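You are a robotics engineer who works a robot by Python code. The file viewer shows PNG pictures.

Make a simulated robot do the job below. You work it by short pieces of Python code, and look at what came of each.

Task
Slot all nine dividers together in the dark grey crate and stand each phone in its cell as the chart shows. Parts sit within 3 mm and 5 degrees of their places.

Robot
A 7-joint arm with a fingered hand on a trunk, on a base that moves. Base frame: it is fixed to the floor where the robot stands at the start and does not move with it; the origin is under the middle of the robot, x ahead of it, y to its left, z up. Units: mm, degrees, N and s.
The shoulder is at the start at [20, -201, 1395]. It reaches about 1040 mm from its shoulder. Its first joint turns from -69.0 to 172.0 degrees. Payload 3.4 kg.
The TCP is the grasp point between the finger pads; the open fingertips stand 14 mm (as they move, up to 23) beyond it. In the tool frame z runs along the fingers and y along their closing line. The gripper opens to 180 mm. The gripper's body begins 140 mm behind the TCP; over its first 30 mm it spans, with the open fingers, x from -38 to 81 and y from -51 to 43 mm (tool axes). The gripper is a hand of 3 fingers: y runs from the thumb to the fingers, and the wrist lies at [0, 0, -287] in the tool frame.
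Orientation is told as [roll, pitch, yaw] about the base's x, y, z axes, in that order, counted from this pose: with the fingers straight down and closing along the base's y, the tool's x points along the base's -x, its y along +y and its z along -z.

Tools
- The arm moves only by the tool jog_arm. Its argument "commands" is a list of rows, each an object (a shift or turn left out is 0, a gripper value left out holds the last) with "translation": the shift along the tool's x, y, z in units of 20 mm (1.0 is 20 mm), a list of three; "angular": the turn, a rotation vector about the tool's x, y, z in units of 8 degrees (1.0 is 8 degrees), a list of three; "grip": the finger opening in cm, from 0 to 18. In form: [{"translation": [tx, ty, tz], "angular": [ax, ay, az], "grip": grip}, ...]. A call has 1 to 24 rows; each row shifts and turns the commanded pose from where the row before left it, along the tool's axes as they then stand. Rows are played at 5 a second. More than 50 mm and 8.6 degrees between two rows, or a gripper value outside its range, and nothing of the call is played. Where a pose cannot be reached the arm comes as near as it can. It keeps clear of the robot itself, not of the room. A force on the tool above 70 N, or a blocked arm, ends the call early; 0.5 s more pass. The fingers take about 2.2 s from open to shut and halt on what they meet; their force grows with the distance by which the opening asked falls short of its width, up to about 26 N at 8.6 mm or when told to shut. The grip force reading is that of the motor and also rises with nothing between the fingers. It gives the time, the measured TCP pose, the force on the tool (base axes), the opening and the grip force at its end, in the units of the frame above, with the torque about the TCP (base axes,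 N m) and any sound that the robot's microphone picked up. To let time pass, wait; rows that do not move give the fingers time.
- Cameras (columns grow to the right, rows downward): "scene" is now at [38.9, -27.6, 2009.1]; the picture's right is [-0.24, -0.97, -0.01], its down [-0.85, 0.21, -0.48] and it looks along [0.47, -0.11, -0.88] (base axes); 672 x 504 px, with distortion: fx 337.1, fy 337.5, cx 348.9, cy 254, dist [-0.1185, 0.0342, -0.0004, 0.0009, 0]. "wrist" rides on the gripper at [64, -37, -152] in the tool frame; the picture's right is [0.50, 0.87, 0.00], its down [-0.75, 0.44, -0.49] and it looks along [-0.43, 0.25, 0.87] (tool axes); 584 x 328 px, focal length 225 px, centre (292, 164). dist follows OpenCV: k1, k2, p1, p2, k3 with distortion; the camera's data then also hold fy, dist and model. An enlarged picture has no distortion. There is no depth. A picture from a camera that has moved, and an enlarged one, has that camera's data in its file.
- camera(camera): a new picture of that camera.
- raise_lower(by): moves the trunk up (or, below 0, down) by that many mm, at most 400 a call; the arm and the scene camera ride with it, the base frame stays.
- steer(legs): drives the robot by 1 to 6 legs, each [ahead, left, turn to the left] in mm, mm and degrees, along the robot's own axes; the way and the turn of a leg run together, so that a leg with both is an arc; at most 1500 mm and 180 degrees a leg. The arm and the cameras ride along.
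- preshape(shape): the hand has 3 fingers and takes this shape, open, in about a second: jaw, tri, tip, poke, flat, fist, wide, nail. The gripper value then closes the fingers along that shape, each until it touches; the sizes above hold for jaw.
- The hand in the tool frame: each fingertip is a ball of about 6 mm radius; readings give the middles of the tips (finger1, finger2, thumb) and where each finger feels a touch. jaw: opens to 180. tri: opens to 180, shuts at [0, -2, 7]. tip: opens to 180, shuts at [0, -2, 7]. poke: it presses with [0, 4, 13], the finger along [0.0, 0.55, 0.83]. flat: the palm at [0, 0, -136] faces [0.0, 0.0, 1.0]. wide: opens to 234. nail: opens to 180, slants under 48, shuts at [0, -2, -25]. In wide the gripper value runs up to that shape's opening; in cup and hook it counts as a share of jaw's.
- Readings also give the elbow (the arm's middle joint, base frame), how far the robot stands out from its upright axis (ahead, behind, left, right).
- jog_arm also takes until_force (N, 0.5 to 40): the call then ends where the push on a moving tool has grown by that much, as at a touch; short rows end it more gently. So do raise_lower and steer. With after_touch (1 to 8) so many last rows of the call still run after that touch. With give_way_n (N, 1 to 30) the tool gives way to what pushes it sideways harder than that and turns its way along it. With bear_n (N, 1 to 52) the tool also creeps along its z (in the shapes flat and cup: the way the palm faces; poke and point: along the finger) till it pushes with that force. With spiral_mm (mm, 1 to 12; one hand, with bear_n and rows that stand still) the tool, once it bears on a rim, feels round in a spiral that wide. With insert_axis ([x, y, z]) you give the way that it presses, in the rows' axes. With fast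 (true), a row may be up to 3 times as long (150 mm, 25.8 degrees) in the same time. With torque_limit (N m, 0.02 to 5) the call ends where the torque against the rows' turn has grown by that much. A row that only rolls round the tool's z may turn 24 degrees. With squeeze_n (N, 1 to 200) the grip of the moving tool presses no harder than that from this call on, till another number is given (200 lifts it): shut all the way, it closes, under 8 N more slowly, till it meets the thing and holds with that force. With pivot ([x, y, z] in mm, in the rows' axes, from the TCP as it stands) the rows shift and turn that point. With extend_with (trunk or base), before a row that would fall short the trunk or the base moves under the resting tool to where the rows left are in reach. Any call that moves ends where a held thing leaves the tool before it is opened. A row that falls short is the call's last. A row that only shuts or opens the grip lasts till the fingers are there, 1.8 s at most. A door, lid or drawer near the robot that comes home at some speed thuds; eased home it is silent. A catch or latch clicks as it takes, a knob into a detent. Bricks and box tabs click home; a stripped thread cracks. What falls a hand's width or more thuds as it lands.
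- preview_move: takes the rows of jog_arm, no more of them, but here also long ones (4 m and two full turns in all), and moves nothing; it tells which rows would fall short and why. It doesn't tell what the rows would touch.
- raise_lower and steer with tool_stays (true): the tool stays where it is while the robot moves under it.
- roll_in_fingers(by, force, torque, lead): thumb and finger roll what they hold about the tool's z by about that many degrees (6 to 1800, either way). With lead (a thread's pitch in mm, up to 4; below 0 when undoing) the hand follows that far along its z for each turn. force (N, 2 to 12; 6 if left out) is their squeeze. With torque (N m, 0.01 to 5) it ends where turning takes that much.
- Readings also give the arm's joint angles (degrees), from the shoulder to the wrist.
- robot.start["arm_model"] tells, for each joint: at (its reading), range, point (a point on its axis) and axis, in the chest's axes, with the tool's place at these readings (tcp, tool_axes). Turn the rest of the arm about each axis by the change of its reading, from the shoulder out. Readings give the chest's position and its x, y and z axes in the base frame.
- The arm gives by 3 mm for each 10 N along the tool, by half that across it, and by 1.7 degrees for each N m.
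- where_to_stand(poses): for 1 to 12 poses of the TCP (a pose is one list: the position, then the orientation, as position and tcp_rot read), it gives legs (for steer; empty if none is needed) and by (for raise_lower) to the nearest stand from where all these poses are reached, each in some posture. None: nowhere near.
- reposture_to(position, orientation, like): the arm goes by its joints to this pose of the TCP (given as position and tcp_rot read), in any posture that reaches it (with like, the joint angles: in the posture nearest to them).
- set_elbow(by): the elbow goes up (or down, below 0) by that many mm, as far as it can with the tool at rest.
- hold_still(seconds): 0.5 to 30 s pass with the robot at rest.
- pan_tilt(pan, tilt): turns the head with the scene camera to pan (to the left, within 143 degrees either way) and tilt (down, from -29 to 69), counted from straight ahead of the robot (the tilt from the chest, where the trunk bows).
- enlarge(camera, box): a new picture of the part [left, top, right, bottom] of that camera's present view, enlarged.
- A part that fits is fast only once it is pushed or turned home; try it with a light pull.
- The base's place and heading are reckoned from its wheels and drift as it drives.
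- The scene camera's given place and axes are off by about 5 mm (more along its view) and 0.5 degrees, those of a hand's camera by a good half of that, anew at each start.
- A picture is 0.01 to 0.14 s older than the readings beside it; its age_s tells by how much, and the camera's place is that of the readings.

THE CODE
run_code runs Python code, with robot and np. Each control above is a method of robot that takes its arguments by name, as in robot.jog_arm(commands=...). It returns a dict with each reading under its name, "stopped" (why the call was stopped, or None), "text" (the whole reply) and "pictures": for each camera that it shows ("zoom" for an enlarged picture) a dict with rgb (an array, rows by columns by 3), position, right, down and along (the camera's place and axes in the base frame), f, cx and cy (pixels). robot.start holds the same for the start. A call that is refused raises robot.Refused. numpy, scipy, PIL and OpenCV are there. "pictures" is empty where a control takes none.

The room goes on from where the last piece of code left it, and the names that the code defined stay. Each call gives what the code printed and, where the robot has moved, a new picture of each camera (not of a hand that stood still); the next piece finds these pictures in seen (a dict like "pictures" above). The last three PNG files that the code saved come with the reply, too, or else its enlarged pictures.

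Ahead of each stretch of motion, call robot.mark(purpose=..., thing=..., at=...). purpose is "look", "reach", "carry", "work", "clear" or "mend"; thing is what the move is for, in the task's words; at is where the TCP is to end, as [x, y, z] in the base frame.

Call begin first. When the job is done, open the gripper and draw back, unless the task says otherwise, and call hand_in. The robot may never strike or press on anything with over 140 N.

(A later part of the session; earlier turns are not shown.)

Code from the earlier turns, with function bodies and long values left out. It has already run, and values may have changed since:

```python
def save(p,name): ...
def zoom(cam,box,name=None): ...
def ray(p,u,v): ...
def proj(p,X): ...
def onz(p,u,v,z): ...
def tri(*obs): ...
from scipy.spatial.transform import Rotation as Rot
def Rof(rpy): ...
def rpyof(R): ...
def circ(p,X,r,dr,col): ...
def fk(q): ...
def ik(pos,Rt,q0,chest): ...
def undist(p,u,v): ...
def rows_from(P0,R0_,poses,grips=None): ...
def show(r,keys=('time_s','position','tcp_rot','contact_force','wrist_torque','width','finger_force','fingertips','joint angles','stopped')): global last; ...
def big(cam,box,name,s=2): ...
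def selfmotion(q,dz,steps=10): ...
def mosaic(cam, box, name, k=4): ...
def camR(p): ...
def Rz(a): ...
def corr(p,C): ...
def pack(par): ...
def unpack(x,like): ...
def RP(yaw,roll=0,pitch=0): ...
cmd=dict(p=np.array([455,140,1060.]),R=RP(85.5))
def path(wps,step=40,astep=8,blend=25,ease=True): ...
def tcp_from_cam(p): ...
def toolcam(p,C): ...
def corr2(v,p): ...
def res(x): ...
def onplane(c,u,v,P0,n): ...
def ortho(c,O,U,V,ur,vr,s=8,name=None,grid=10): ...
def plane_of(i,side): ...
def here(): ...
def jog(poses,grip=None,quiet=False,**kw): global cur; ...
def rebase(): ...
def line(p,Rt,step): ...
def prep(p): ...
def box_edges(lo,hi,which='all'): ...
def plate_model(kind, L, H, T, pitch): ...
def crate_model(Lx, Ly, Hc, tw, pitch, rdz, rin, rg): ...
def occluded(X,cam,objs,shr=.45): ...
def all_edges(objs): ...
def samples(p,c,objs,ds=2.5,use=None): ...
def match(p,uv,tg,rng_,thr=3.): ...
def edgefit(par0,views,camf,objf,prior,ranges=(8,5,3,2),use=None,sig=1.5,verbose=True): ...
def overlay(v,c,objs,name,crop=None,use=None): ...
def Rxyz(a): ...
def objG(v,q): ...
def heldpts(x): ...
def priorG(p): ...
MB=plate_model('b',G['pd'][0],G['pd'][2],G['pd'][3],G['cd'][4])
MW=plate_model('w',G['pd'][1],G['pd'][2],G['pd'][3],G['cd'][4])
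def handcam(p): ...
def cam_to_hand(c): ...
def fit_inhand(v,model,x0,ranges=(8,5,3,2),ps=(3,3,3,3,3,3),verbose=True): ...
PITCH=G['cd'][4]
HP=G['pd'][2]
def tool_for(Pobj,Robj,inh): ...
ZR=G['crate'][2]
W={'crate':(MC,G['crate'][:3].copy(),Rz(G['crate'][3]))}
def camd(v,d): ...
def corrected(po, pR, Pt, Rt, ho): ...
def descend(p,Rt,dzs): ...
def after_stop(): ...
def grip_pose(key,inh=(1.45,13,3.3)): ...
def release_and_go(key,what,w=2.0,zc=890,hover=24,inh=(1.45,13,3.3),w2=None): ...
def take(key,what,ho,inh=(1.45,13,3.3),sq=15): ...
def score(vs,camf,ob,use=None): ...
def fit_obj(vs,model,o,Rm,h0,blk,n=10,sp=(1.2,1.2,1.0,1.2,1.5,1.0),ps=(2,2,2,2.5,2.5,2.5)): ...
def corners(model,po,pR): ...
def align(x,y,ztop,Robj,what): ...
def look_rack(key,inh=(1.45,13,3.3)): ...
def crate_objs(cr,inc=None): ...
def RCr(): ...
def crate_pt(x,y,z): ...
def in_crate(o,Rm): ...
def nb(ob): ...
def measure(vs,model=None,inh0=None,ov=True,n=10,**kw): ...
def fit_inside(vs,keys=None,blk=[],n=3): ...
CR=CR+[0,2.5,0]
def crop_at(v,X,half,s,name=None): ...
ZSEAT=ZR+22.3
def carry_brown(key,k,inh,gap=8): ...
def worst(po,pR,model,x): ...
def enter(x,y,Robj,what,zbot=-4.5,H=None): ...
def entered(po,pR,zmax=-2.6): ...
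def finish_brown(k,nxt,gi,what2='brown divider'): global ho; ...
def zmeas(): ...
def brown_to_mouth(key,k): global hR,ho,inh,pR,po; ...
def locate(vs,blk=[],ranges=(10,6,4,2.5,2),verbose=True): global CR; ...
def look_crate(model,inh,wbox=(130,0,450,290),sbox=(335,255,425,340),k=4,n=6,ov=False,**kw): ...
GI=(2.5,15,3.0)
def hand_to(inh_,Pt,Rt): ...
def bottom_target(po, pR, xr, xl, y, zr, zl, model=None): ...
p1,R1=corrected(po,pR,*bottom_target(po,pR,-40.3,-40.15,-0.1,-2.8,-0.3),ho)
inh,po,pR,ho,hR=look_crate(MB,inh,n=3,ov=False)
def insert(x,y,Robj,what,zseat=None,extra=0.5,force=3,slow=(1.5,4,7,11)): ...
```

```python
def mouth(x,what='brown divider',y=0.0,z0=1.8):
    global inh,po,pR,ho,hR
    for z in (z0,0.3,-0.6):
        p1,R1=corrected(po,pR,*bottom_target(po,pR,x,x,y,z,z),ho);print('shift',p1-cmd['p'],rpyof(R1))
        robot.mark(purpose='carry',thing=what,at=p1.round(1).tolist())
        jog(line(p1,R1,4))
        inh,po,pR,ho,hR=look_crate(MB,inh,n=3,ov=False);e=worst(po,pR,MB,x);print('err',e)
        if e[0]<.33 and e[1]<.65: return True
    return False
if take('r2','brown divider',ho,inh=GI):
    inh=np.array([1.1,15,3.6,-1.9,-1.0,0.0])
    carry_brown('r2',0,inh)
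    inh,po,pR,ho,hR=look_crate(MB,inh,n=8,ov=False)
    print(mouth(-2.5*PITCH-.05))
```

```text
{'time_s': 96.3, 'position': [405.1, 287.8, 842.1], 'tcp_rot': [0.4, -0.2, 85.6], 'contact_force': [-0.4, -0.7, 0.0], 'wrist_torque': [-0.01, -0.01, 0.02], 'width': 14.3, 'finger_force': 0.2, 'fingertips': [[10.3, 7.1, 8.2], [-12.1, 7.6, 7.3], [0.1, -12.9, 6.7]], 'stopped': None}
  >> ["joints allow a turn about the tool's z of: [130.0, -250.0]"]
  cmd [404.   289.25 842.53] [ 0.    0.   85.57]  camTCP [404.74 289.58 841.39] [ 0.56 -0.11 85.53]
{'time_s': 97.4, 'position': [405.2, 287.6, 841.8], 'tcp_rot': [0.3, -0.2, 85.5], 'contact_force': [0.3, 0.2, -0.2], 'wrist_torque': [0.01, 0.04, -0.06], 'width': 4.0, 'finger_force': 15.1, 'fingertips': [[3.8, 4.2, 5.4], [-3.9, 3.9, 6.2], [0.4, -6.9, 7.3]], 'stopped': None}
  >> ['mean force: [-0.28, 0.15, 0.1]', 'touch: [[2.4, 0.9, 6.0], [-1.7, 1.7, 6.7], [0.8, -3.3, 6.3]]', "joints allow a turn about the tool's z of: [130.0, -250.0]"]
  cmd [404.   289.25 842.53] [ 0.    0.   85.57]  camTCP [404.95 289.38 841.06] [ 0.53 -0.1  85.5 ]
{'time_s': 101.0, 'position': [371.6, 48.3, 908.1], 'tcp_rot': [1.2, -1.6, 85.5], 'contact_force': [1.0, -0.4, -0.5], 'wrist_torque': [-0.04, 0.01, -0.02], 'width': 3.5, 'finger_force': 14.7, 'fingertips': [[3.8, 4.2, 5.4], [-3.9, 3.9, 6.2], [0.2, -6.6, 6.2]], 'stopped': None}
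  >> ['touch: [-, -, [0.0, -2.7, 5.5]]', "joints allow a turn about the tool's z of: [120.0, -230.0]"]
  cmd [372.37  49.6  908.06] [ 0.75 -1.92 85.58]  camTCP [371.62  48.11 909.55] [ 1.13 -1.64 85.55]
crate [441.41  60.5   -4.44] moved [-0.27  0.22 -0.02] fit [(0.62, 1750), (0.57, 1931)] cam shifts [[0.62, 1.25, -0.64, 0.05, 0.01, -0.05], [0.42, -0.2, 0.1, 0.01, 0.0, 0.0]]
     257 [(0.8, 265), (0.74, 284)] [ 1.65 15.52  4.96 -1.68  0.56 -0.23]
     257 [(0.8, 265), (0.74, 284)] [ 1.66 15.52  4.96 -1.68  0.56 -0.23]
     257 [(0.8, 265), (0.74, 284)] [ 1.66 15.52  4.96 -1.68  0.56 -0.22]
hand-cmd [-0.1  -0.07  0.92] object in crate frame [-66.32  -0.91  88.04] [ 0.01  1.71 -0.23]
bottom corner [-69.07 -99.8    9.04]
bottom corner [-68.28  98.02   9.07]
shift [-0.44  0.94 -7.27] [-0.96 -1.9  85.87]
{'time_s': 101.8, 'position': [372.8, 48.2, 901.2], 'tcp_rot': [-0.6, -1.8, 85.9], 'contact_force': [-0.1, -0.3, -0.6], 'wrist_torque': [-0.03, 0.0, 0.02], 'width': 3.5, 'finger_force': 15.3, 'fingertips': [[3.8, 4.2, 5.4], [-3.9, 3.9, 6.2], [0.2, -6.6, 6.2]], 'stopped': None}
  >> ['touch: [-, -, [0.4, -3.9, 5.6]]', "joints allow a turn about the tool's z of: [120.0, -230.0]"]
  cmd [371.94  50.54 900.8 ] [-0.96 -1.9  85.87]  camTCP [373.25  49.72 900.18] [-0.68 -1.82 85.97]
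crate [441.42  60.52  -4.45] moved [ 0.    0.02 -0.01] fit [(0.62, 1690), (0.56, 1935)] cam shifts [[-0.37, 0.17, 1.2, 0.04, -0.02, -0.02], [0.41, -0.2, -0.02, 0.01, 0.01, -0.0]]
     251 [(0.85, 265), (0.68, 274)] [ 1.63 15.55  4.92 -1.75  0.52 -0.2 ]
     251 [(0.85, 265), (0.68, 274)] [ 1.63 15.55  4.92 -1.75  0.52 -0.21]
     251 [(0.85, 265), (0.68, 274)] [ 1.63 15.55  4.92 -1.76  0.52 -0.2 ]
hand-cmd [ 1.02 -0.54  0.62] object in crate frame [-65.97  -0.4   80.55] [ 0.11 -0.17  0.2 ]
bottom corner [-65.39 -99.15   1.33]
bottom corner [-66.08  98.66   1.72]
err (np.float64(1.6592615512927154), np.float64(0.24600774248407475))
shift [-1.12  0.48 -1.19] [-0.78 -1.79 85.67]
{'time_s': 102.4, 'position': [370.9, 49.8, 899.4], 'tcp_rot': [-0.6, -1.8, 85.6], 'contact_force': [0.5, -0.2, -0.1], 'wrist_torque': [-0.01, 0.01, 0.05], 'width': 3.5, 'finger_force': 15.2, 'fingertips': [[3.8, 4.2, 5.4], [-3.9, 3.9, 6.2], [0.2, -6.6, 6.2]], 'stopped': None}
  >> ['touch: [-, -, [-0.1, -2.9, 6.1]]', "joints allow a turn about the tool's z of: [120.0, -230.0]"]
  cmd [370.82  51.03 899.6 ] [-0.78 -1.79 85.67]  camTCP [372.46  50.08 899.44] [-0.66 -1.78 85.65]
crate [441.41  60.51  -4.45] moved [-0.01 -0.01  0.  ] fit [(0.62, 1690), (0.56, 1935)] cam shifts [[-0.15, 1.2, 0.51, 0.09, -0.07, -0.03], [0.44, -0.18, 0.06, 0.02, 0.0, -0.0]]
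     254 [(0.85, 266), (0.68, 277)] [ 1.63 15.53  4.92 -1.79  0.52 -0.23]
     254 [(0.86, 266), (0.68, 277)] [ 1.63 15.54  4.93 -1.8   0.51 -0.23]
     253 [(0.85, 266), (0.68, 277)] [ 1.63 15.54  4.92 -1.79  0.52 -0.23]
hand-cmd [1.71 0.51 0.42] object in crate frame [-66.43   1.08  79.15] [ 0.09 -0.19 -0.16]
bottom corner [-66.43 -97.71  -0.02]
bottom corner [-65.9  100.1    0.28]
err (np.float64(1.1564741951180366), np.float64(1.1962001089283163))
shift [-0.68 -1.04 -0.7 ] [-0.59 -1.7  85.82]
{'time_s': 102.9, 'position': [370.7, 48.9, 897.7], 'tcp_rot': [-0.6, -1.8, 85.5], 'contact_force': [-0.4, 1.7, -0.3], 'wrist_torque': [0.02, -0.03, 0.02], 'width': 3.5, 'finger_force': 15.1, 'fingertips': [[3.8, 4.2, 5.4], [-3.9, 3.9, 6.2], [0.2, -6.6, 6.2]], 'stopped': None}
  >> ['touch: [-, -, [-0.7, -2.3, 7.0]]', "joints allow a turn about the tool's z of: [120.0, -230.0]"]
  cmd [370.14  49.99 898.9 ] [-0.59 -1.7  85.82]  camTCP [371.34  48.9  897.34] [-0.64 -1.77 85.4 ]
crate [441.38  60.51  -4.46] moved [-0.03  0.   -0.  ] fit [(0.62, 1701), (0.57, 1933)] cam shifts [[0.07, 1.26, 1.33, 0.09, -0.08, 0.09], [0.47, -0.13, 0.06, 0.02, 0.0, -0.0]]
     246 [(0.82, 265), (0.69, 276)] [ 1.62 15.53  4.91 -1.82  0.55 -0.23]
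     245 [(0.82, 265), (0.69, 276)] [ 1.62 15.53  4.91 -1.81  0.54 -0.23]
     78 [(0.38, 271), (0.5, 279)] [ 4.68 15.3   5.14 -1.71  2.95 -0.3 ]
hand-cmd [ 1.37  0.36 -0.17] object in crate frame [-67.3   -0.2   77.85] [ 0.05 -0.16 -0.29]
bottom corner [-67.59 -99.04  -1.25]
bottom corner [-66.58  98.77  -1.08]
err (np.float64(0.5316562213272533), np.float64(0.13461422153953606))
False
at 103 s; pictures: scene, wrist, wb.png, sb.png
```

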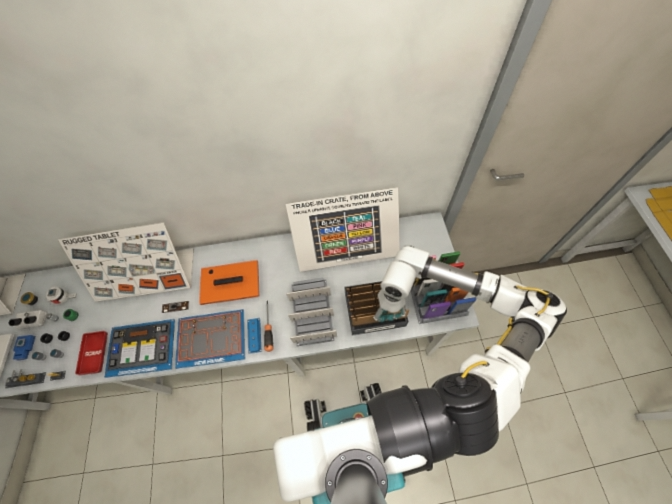

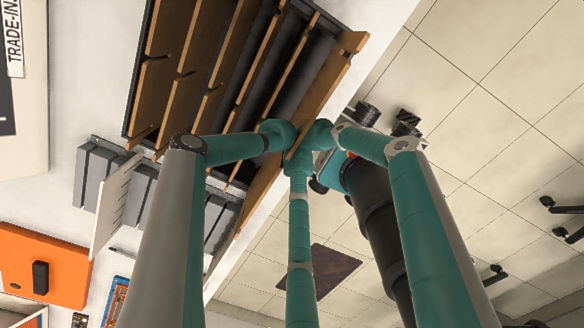

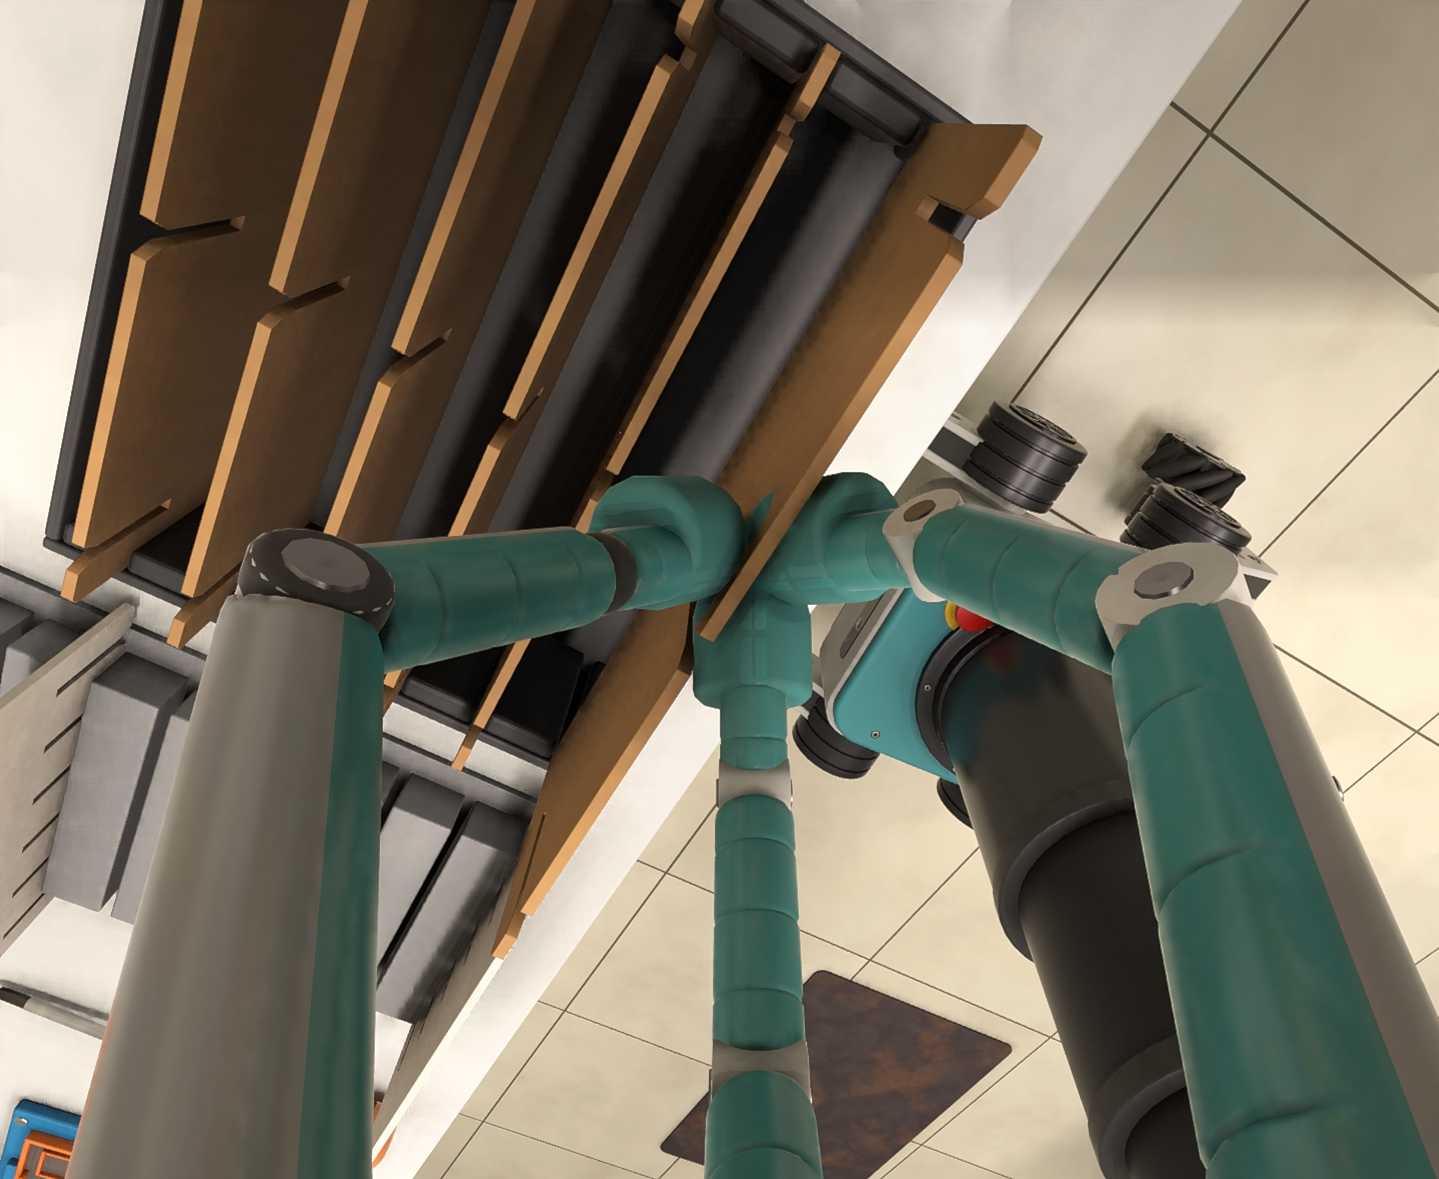

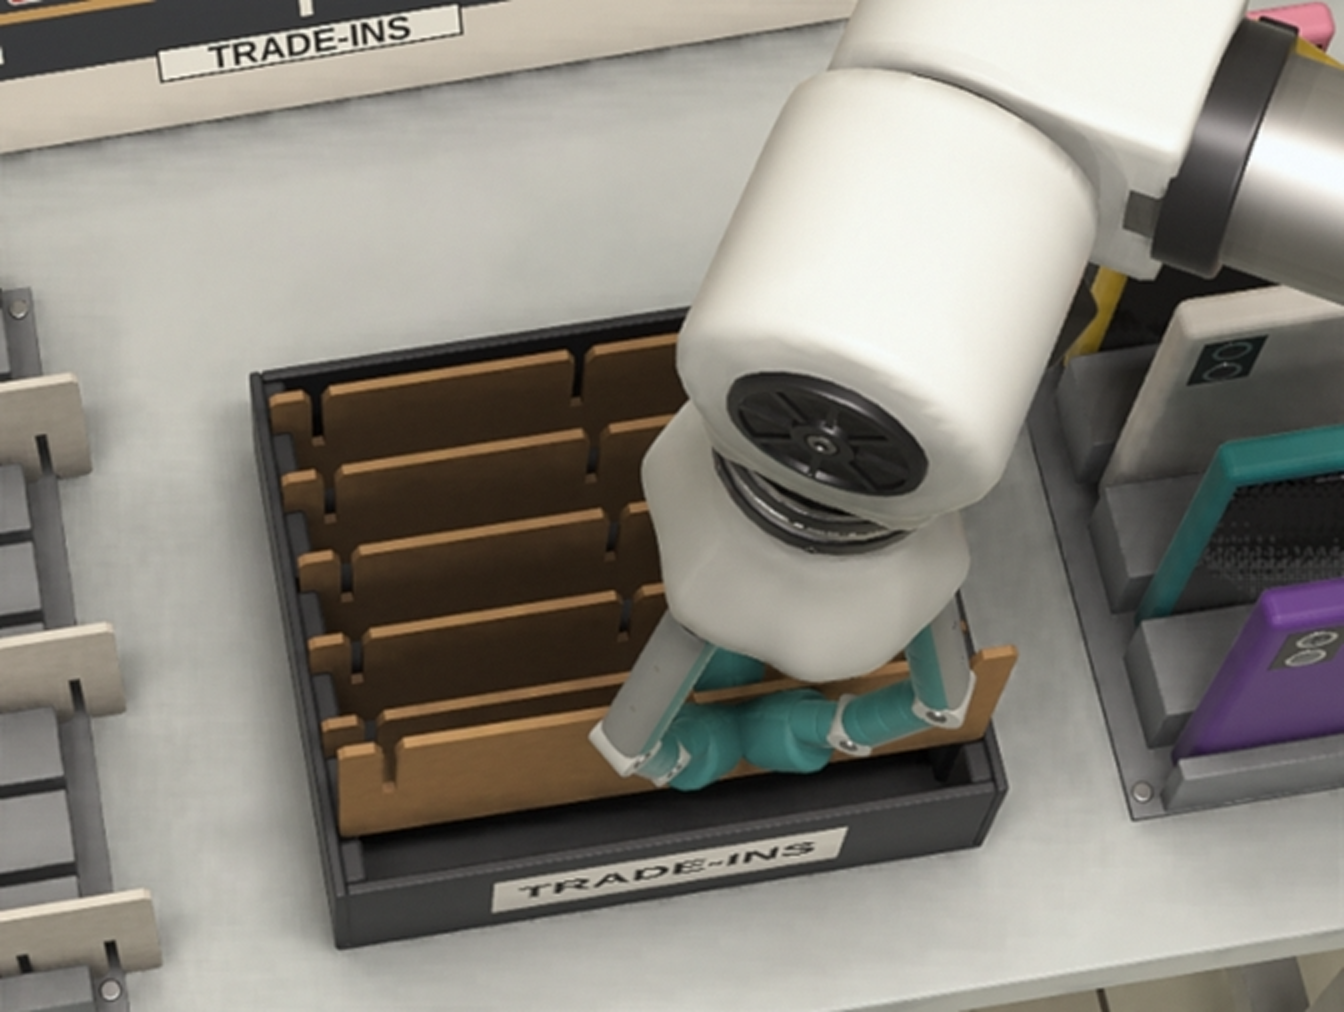

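```python
p0=cmd['p'].copy();R1=Rz(0.25)@cmd['R']
robot.mark(purpose='carry',thing='brown divider',at=(p0-[0,0,3]).round(1).tolist())
r=jog([(p0-[0,0,d],R1) for d in(0,.5,1.5,3)],until_force=2.5)
if r['stopped']:after_stop()
inh,po,pR,ho,hR=look_crate(MB,inh,n=3,ov=False);print(entered(po,pR))
```

```text
{'time_s': 104.1, 'position': [370.2, 49.9, 896.6], 'tcp_rot': [-0.7, -1.9, 86.0], 'contact_force': [0.5, -0.1, 0.2], 'wrist_torque': [0.0, 0.01, 0.0], 'width': 3.5, 'finger_force': 14.3, 'fingertips': [[3.8, 4.2, 5.4], [-3.9, 3.9, 6.2], [0.2, -6.6, 6.2]], 'stopped': None}
  >> ['touch: [-, -, [0.5, -3.2, 5.7]]', "joints allow a turn about the tool's z of: [120.0, -230.0]"]
  cmd [370.14  49.99 895.9 ] [-0.59 -1.7  86.07]  camTCP [370.14  49.22 895.79] [-0.63 -1.8  86.1 ]
crate [441.39  60.5   -4.45] moved [ 0.01 -0.01  0.01] fit [(0.61, 1706), (0.57, 1931)] cam shifts [[0.69, 1.32, 0.54, 0.1, -0.06, -0.09], [0.41, -0.19, 0.0, 0.02, 0.01, -0.0]]
     249 [(0.84, 265), (0.68, 275)] [ 1.64 15.5   4.93 -1.65  0.37 -0.43]
     248 [(0.84, 265), (0.68, 275)] [ 1.64 15.5   4.93 -1.66  0.38 -0.43]
     99 [(0.41, 259), (0.55, 282)] [ 1.67 15.74  5.02 -1.5   3.38 -0.48]
hand-cmd [0.96 0.88 0.51] object in crate frame [-67.87   0.28  75.56] [ 0.26 -0.3   0.01]
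bottom corner [-67.44 -98.27  -3.91]
bottom corner [-67.49  99.55  -3.01]
True
at 104 s; pictures: scene, wrist, wb.png, sb.png
```

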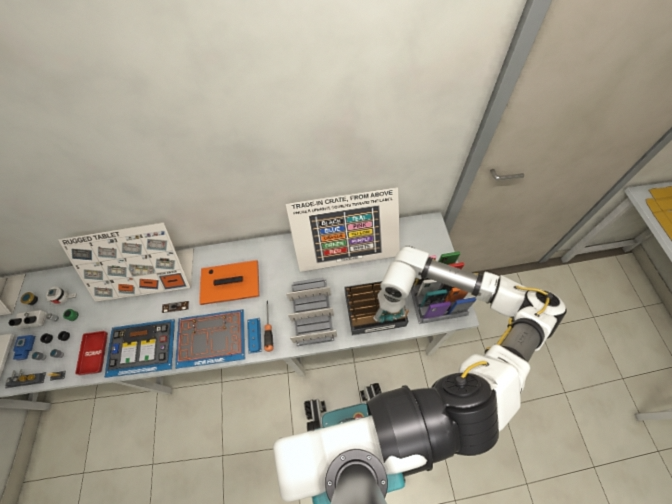

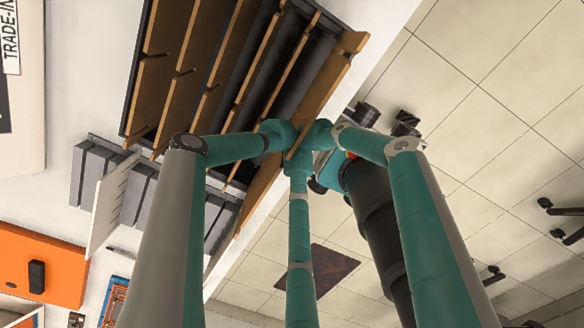

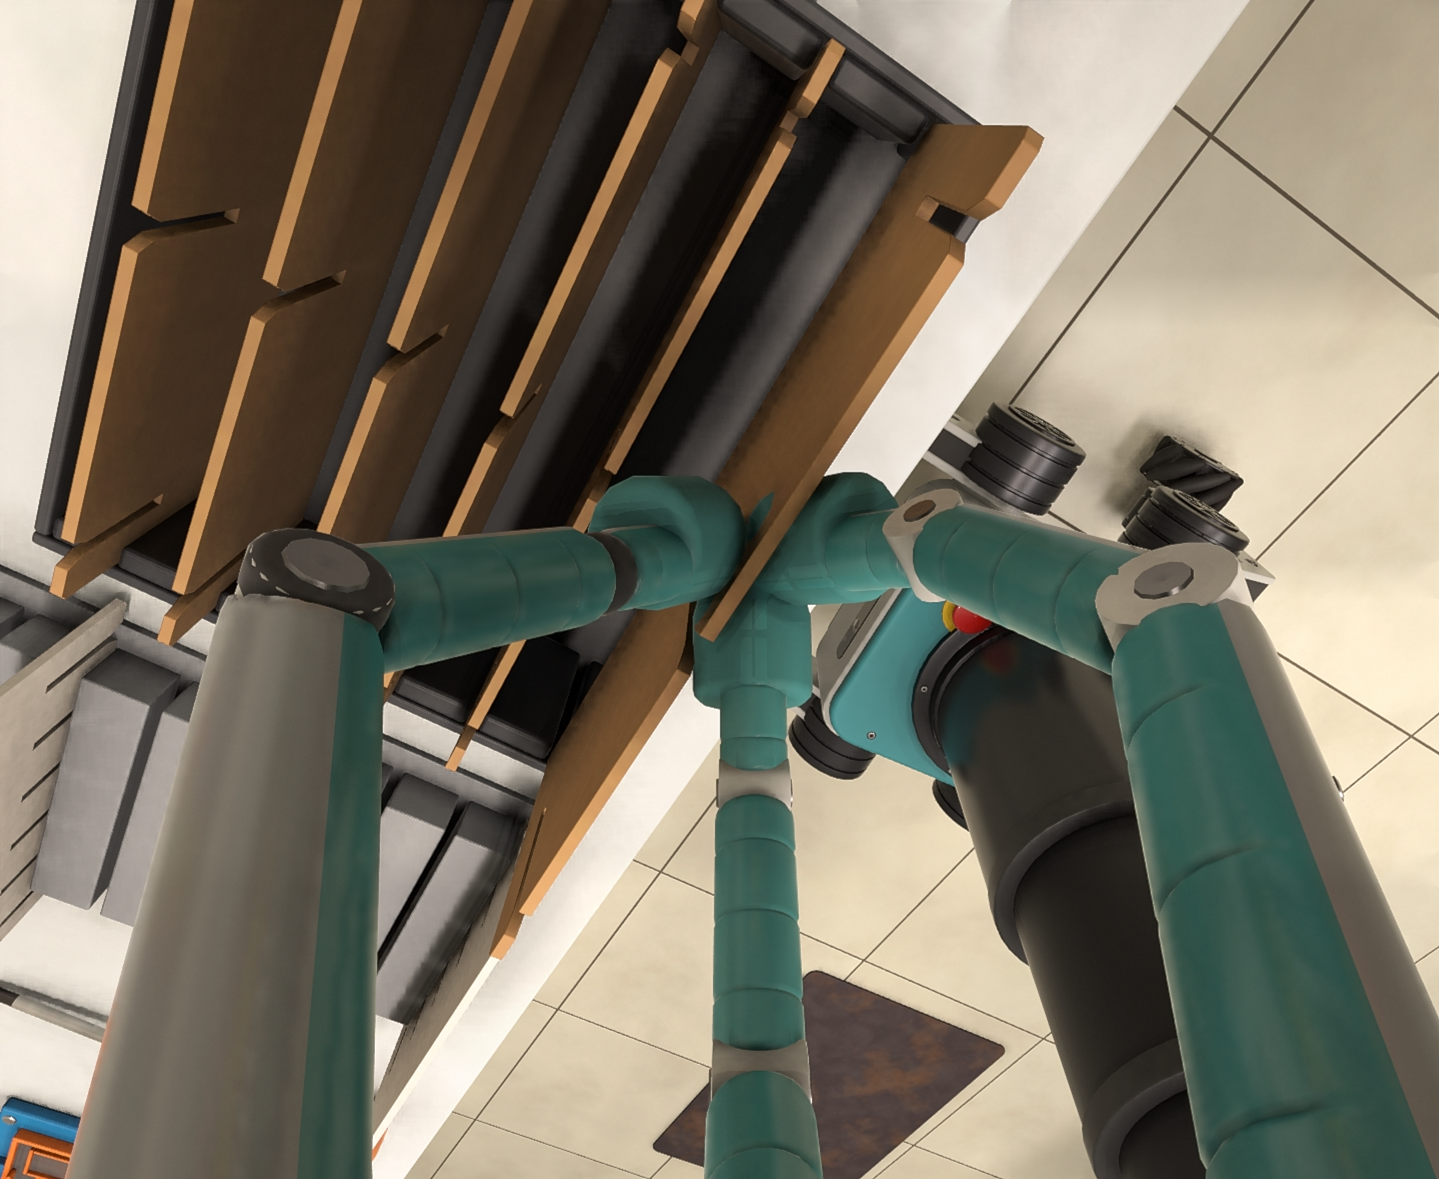

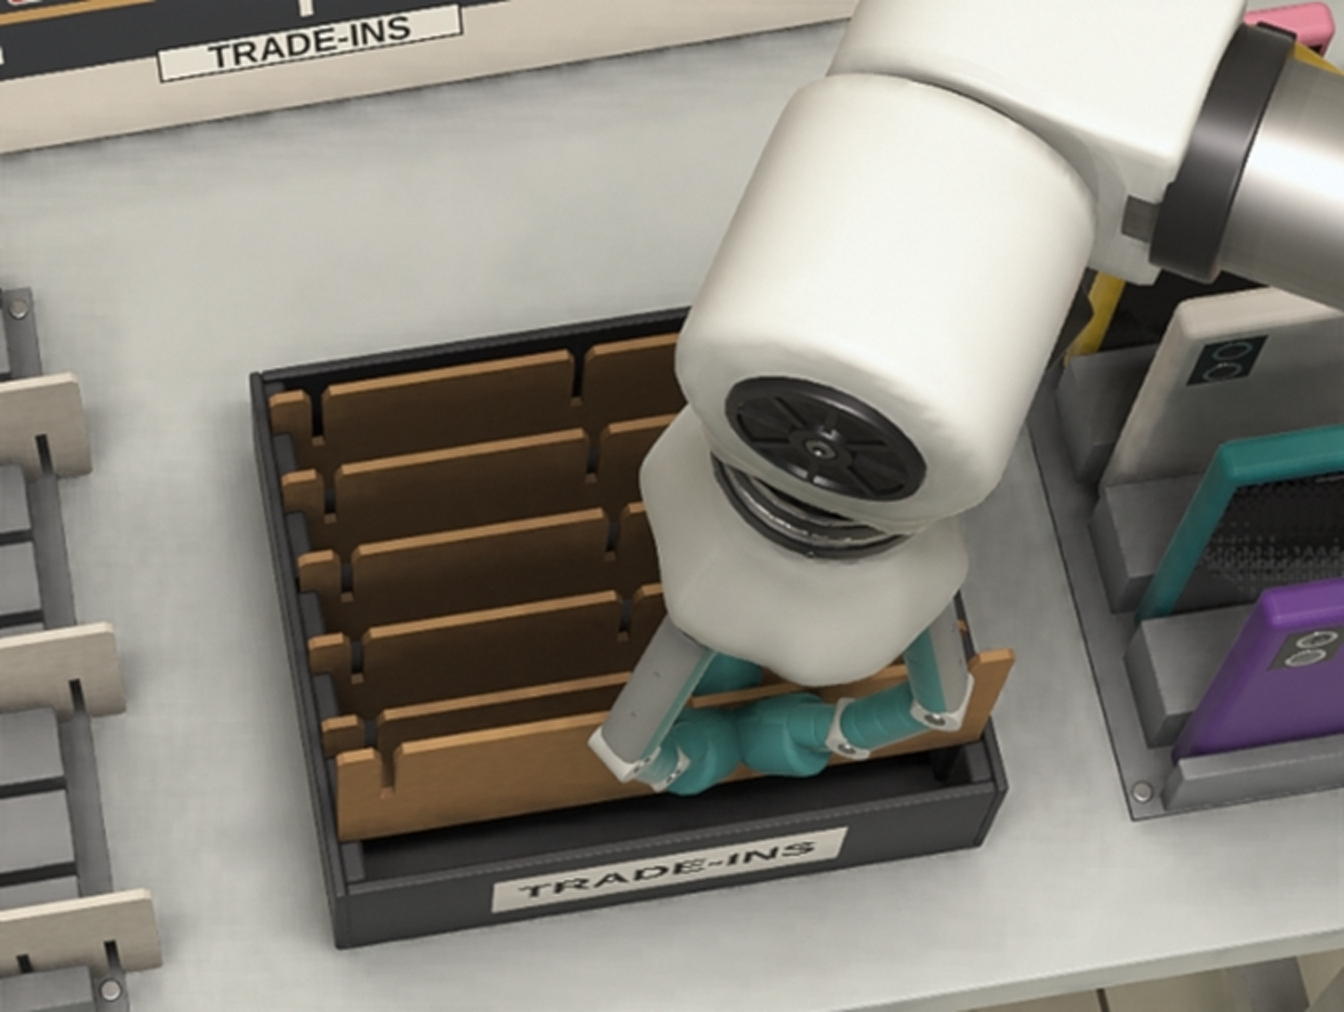

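```python
GW=(2.2,0,1.0)
def look_rack(key,inh=(1.45,13,3.3)):
    global CR
    mosaic('wrist',[170,0,490,280],'wa',3);cr=CR.copy()
    ho,hR=measure(['wa'],ov=False);CR=cr;print('hand-cmd',ho-cmd['p'],'to go',grip_pose(key,inh)[0]-ho);return ho
OFF=np.array([-0.6,-0.3,1.2])
finish_brown(0,'r7',GW,'white divider')
```

```text
{'time_s': 107.1, 'position': [370.7, 50.1, 842.2], 'tcp_rot': [-0.2, -1.4, 86.1], 'contact_force': [-0.5, 0.1, -0.1], 'wrist_torque': [0.03, 0.0, 0.01], 'width': 3.5, 'finger_force': 15.2, 'fingertips': [[3.8, 4.2, 5.4], [-3.9, 3.9, 6.2], [0.2, -6.6, 6.2]], 'stopped': None}
  >> ['touch: [-, -, [-0.1, -2.6, 6.9]]', "joints allow a turn about the tool's z of: [160.0, -230.0]"]
  cmd [370.75  49.63 842.22] [-0.29 -1.45 86.05]  camTCP [371.27  50.23 843.55] [-0.32 -1.52 86.1 ]
left to go -0.06047779123730379
{'time_s': 108.4, 'position': [370.8, 50.2, 842.1], 'tcp_rot': [-0.2, -1.4, 86.1], 'contact_force': [0.1, -0.2, 0.1], 'wrist_torque': [0.01, -0.01, 0.02], 'width': 15.1, 'finger_force': 0.1, 'fingertips': [[11.0, 6.5, 7.3], [-10.7, 7.4, 8.0], [-0.6, -12.3, 7.2]], 'stopped': None}
  >> ['mean force: [0.19, -0.17, 0.16]', "joints allow a turn about the tool's z of: [160.0, -230.0]"]
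  cmd [370.75  49.63 842.22] [-0.29 -1.45 86.05]  camTCP [371.35  50.36 843.44] [-0.34 -1.53 86.08]
{'time_s': 111.4, 'position': [544.0, 293.1, 865.9], 'tcp_rot': [0.3, 0.1, 85.5], 'contact_force': [0.2, -0.4, 0.5], 'wrist_torque': [0.01, -0.03, -0.02], 'width': 15.0, 'finger_force': 0.1, 'fingertips': [[11.8, 6.0, 6.4], [-11.4, 7.5, 7.5], [-0.6, -12.3, 7.2]], 'stopped': None}
  >> ["joints allow a turn about the tool's z of: [140.0, -230.0]"]
  cmd [543.5  293.06 868.07] [ 0.    0.   85.55]  camTCP [544.98 293.4  867.07] [ 0.2   0.05 85.51]
crate [441.22  60.19  -4.41] moved [-0.17 -0.31  0.03] fit [(0.84, 844)] cam shifts [[-2.16, -0.64, -0.24, -0.05, 0.06, -0.01]]
hand-cmd [-0.84 -0.42 -1.26] to go [  0.24   0.12 -21.54]
at 111 s; pictures: scene, wrist, wa.png, sc.png
```

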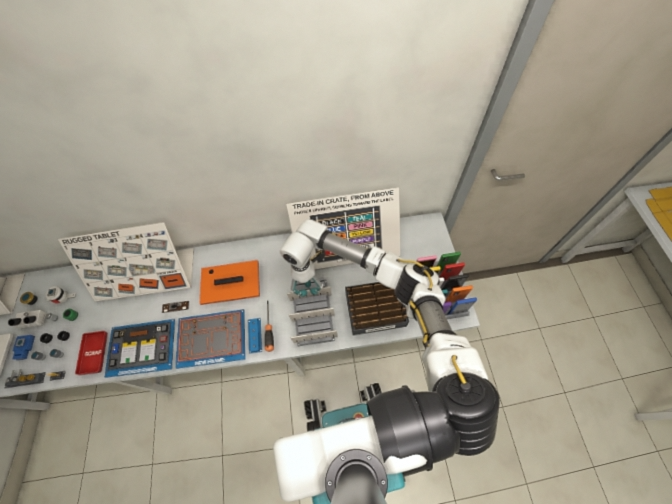

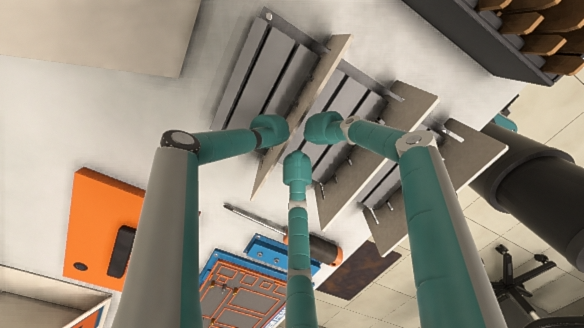

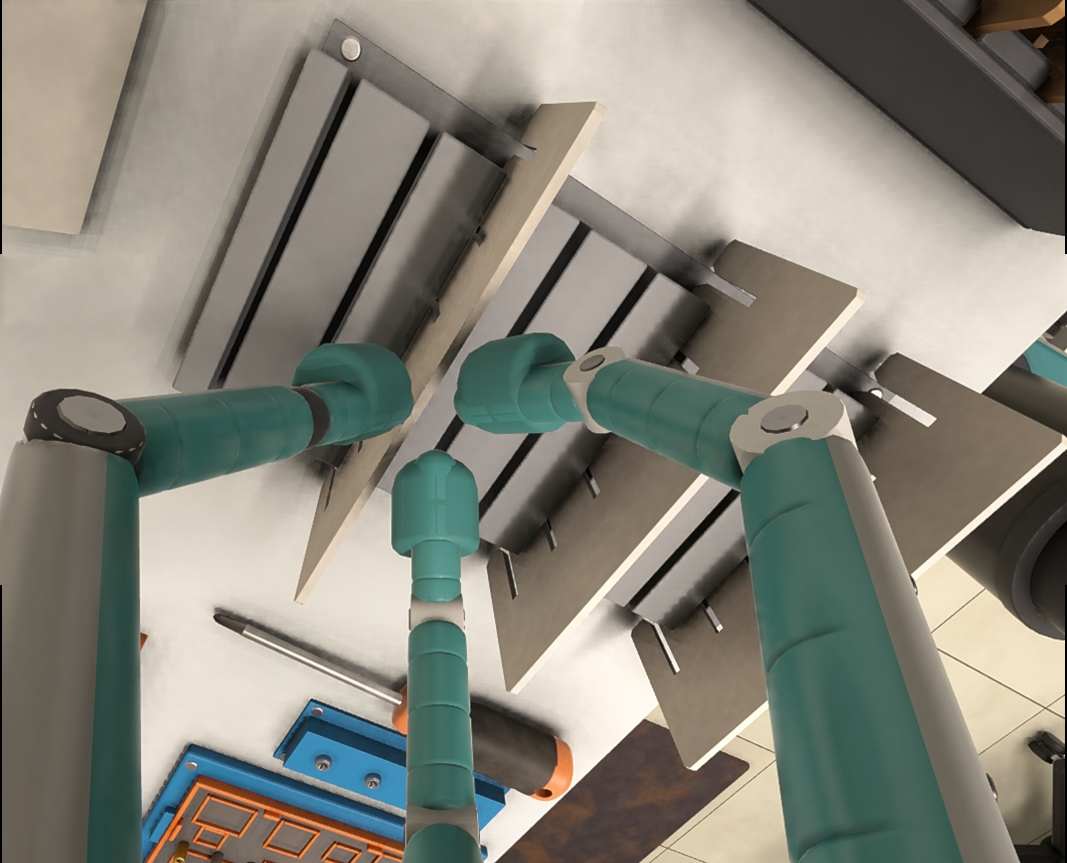

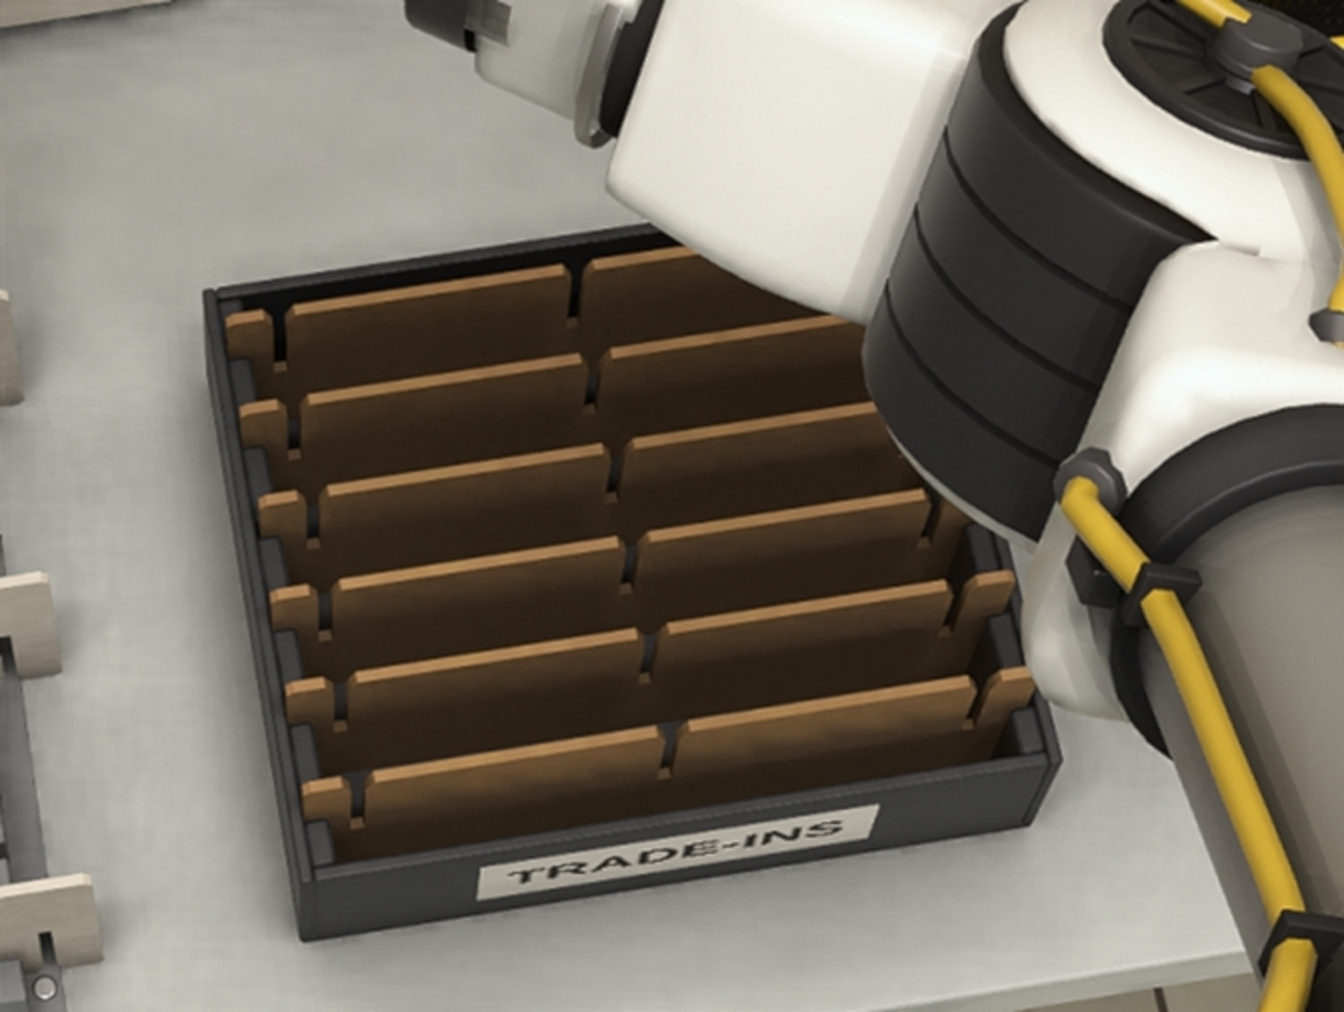

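```python
def carry_white(key,y,inh,gap=5):
    W.pop(key)
    pt,Rt=tool_for(crate_pt(0,y,ZSEAT+gap+HP),RCr()@Rz(90),inh);pt=pt-[0.6,0.5,0]
    p0,Rc0=cmd['p'].copy(),cmd['R']
    robot.mark(purpose='carry',thing='white divider',at=pt.round(1).tolist())
    ps=[(p0+[0,0,5],Rc0),(p0+[0,0,16],Rc0)]
    cmd['p']=ps[-1][0]
    ps+=path([(np.r_[p0[:2],935],Rc0),(np.r_[p0[:2],955],Rc0),(np.r_[pt[:2],955],Rt),(pt,Rt)],blend=16,step=36,astep=8);cmd['p']=p0
    print(len(ps),robot.preview_move(commands=rows_from(cmd['p'],cmd['R'],ps))['text'].split('\n')[0])
    return jog(ps)
if take('r7','white divider',ho,inh=GW):
    inh=np.array([1.3,0,1.3,0,-0.6,0.0])
    carry_white('r7',0,inh)
    inh,po,pR,ho,hR=look_crate(MW,inh,wbox=(130,0,480,290),n=8,ov=True)
```

```text
{'time_s': 112.7, 'position': [542.8, 294.5, 845.8], 'tcp_rot': [0.3, 0.0, 85.5], 'contact_force': [0.6, -0.1, 0.3], 'wrist_torque': [-0.03, -0.01, -0.02], 'width': 15.0, 'finger_force': 0.1, 'fingertips': [[11.8, 6.0, 6.4], [-11.4, 7.5, 7.5], [-0.6, -12.3, 7.2]], 'stopped': None}
  >> ["joints allow a turn about the tool's z of: [140.0, -230.0]"]
  cmd [543.74 293.18 846.53] [ 0.    0.   85.55]  camTCP [543.73 294.62 845.25] [ 0.26  0.11 85.41]
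{'time_s': 113.8, 'position': [542.8, 294.5, 845.7], 'tcp_rot': [0.3, 0.0, 85.5], 'contact_force': [0.1, 0.2, 0.1], 'wrist_torque': [-0.01, -0.03, -0.01], 'width': 4.1, 'finger_force': 14.8, 'fingertips': [[5.0, 3.9, 6.0], [-3.7, 4.4, 7.0], [-0.2, -7.2, 6.4]], 'stopped': None}
  >> ['mean force: [0.03, -0.02, 0.03]', 'touch: [[3.9, 2.3, 6.2], [-2.1, 0.6, 6.8], [0.1, -3.0, 7.0]]', "joints allow a turn about the tool's z of: [140.0, -230.0]"]
  cmd [543.74 293.18 846.53] [ 0.    0.   85.55]  camTCP [543.85 294.61 845.14] [ 0.25  0.11 85.43]
19 every row is in reach
{'time_s': 118.2, 'position': [441.5, 59.2, 928.6], 'tcp_rot': [0.8, -0.3, 175.6], 'contact_force': [0.3, 0.8, -0.2], 'wrist_torque': [-0.02, 0.0, 0.01], 'width': 4.1, 'finger_force': 14.7, 'fingertips': [[4.1, 4.1, 4.7], [-3.4, 4.5, 4.9], [0.0, -6.5, 5.7]], 'stopped': None}
  >> ['touch: [-, [-1.4, 2.1, 6.0], [-0.3, -2.7, 6.3]]', "joints allow a turn about the tool's z of: [230.0, -140.0]"]
  cmd [440.69  58.69 931.35] [  0.6    0.   175.55]  camTCP [442.03  58.97 929.95] [  0.82  -0.27 175.54]
crate [441.3   60.45  -4.44] moved [-0.09 -0.05  0.01] fit [(0.76, 1362), (0.67, 1712)] cam shifts [[-1.66, 0.74, -0.34, -0.04, -0.04, 0.02], [0.73, -0.25, -0.2, 0.02, 0.01, 0.0]]
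     278 [(0.93, 269), (0.64, 315)] [ 1.14 -1.87  0.37 -0.02  0.88  0.2 ]
     278 [(0.93, 269), (0.64, 315)] [ 1.14 -1.87  0.38 -0.02  0.88  0.2 ]
     278 [(0.93, 269), (0.64, 315)] [ 1.14 -1.86  0.37 -0.02  0.88  0.2 ]
hand-cmd [-0.22  0.88 -1.75] object in crate frame [  1.11   0.2  103.63] [ 0.22  1.74 90.2 ]
bottom corner [82.47 -1.93 24.33]
bottom corner [-80.84  -2.49  24.96]
at 118 s; pictures: scene, wrist, sb.png, ov0.png, ov1.png
```

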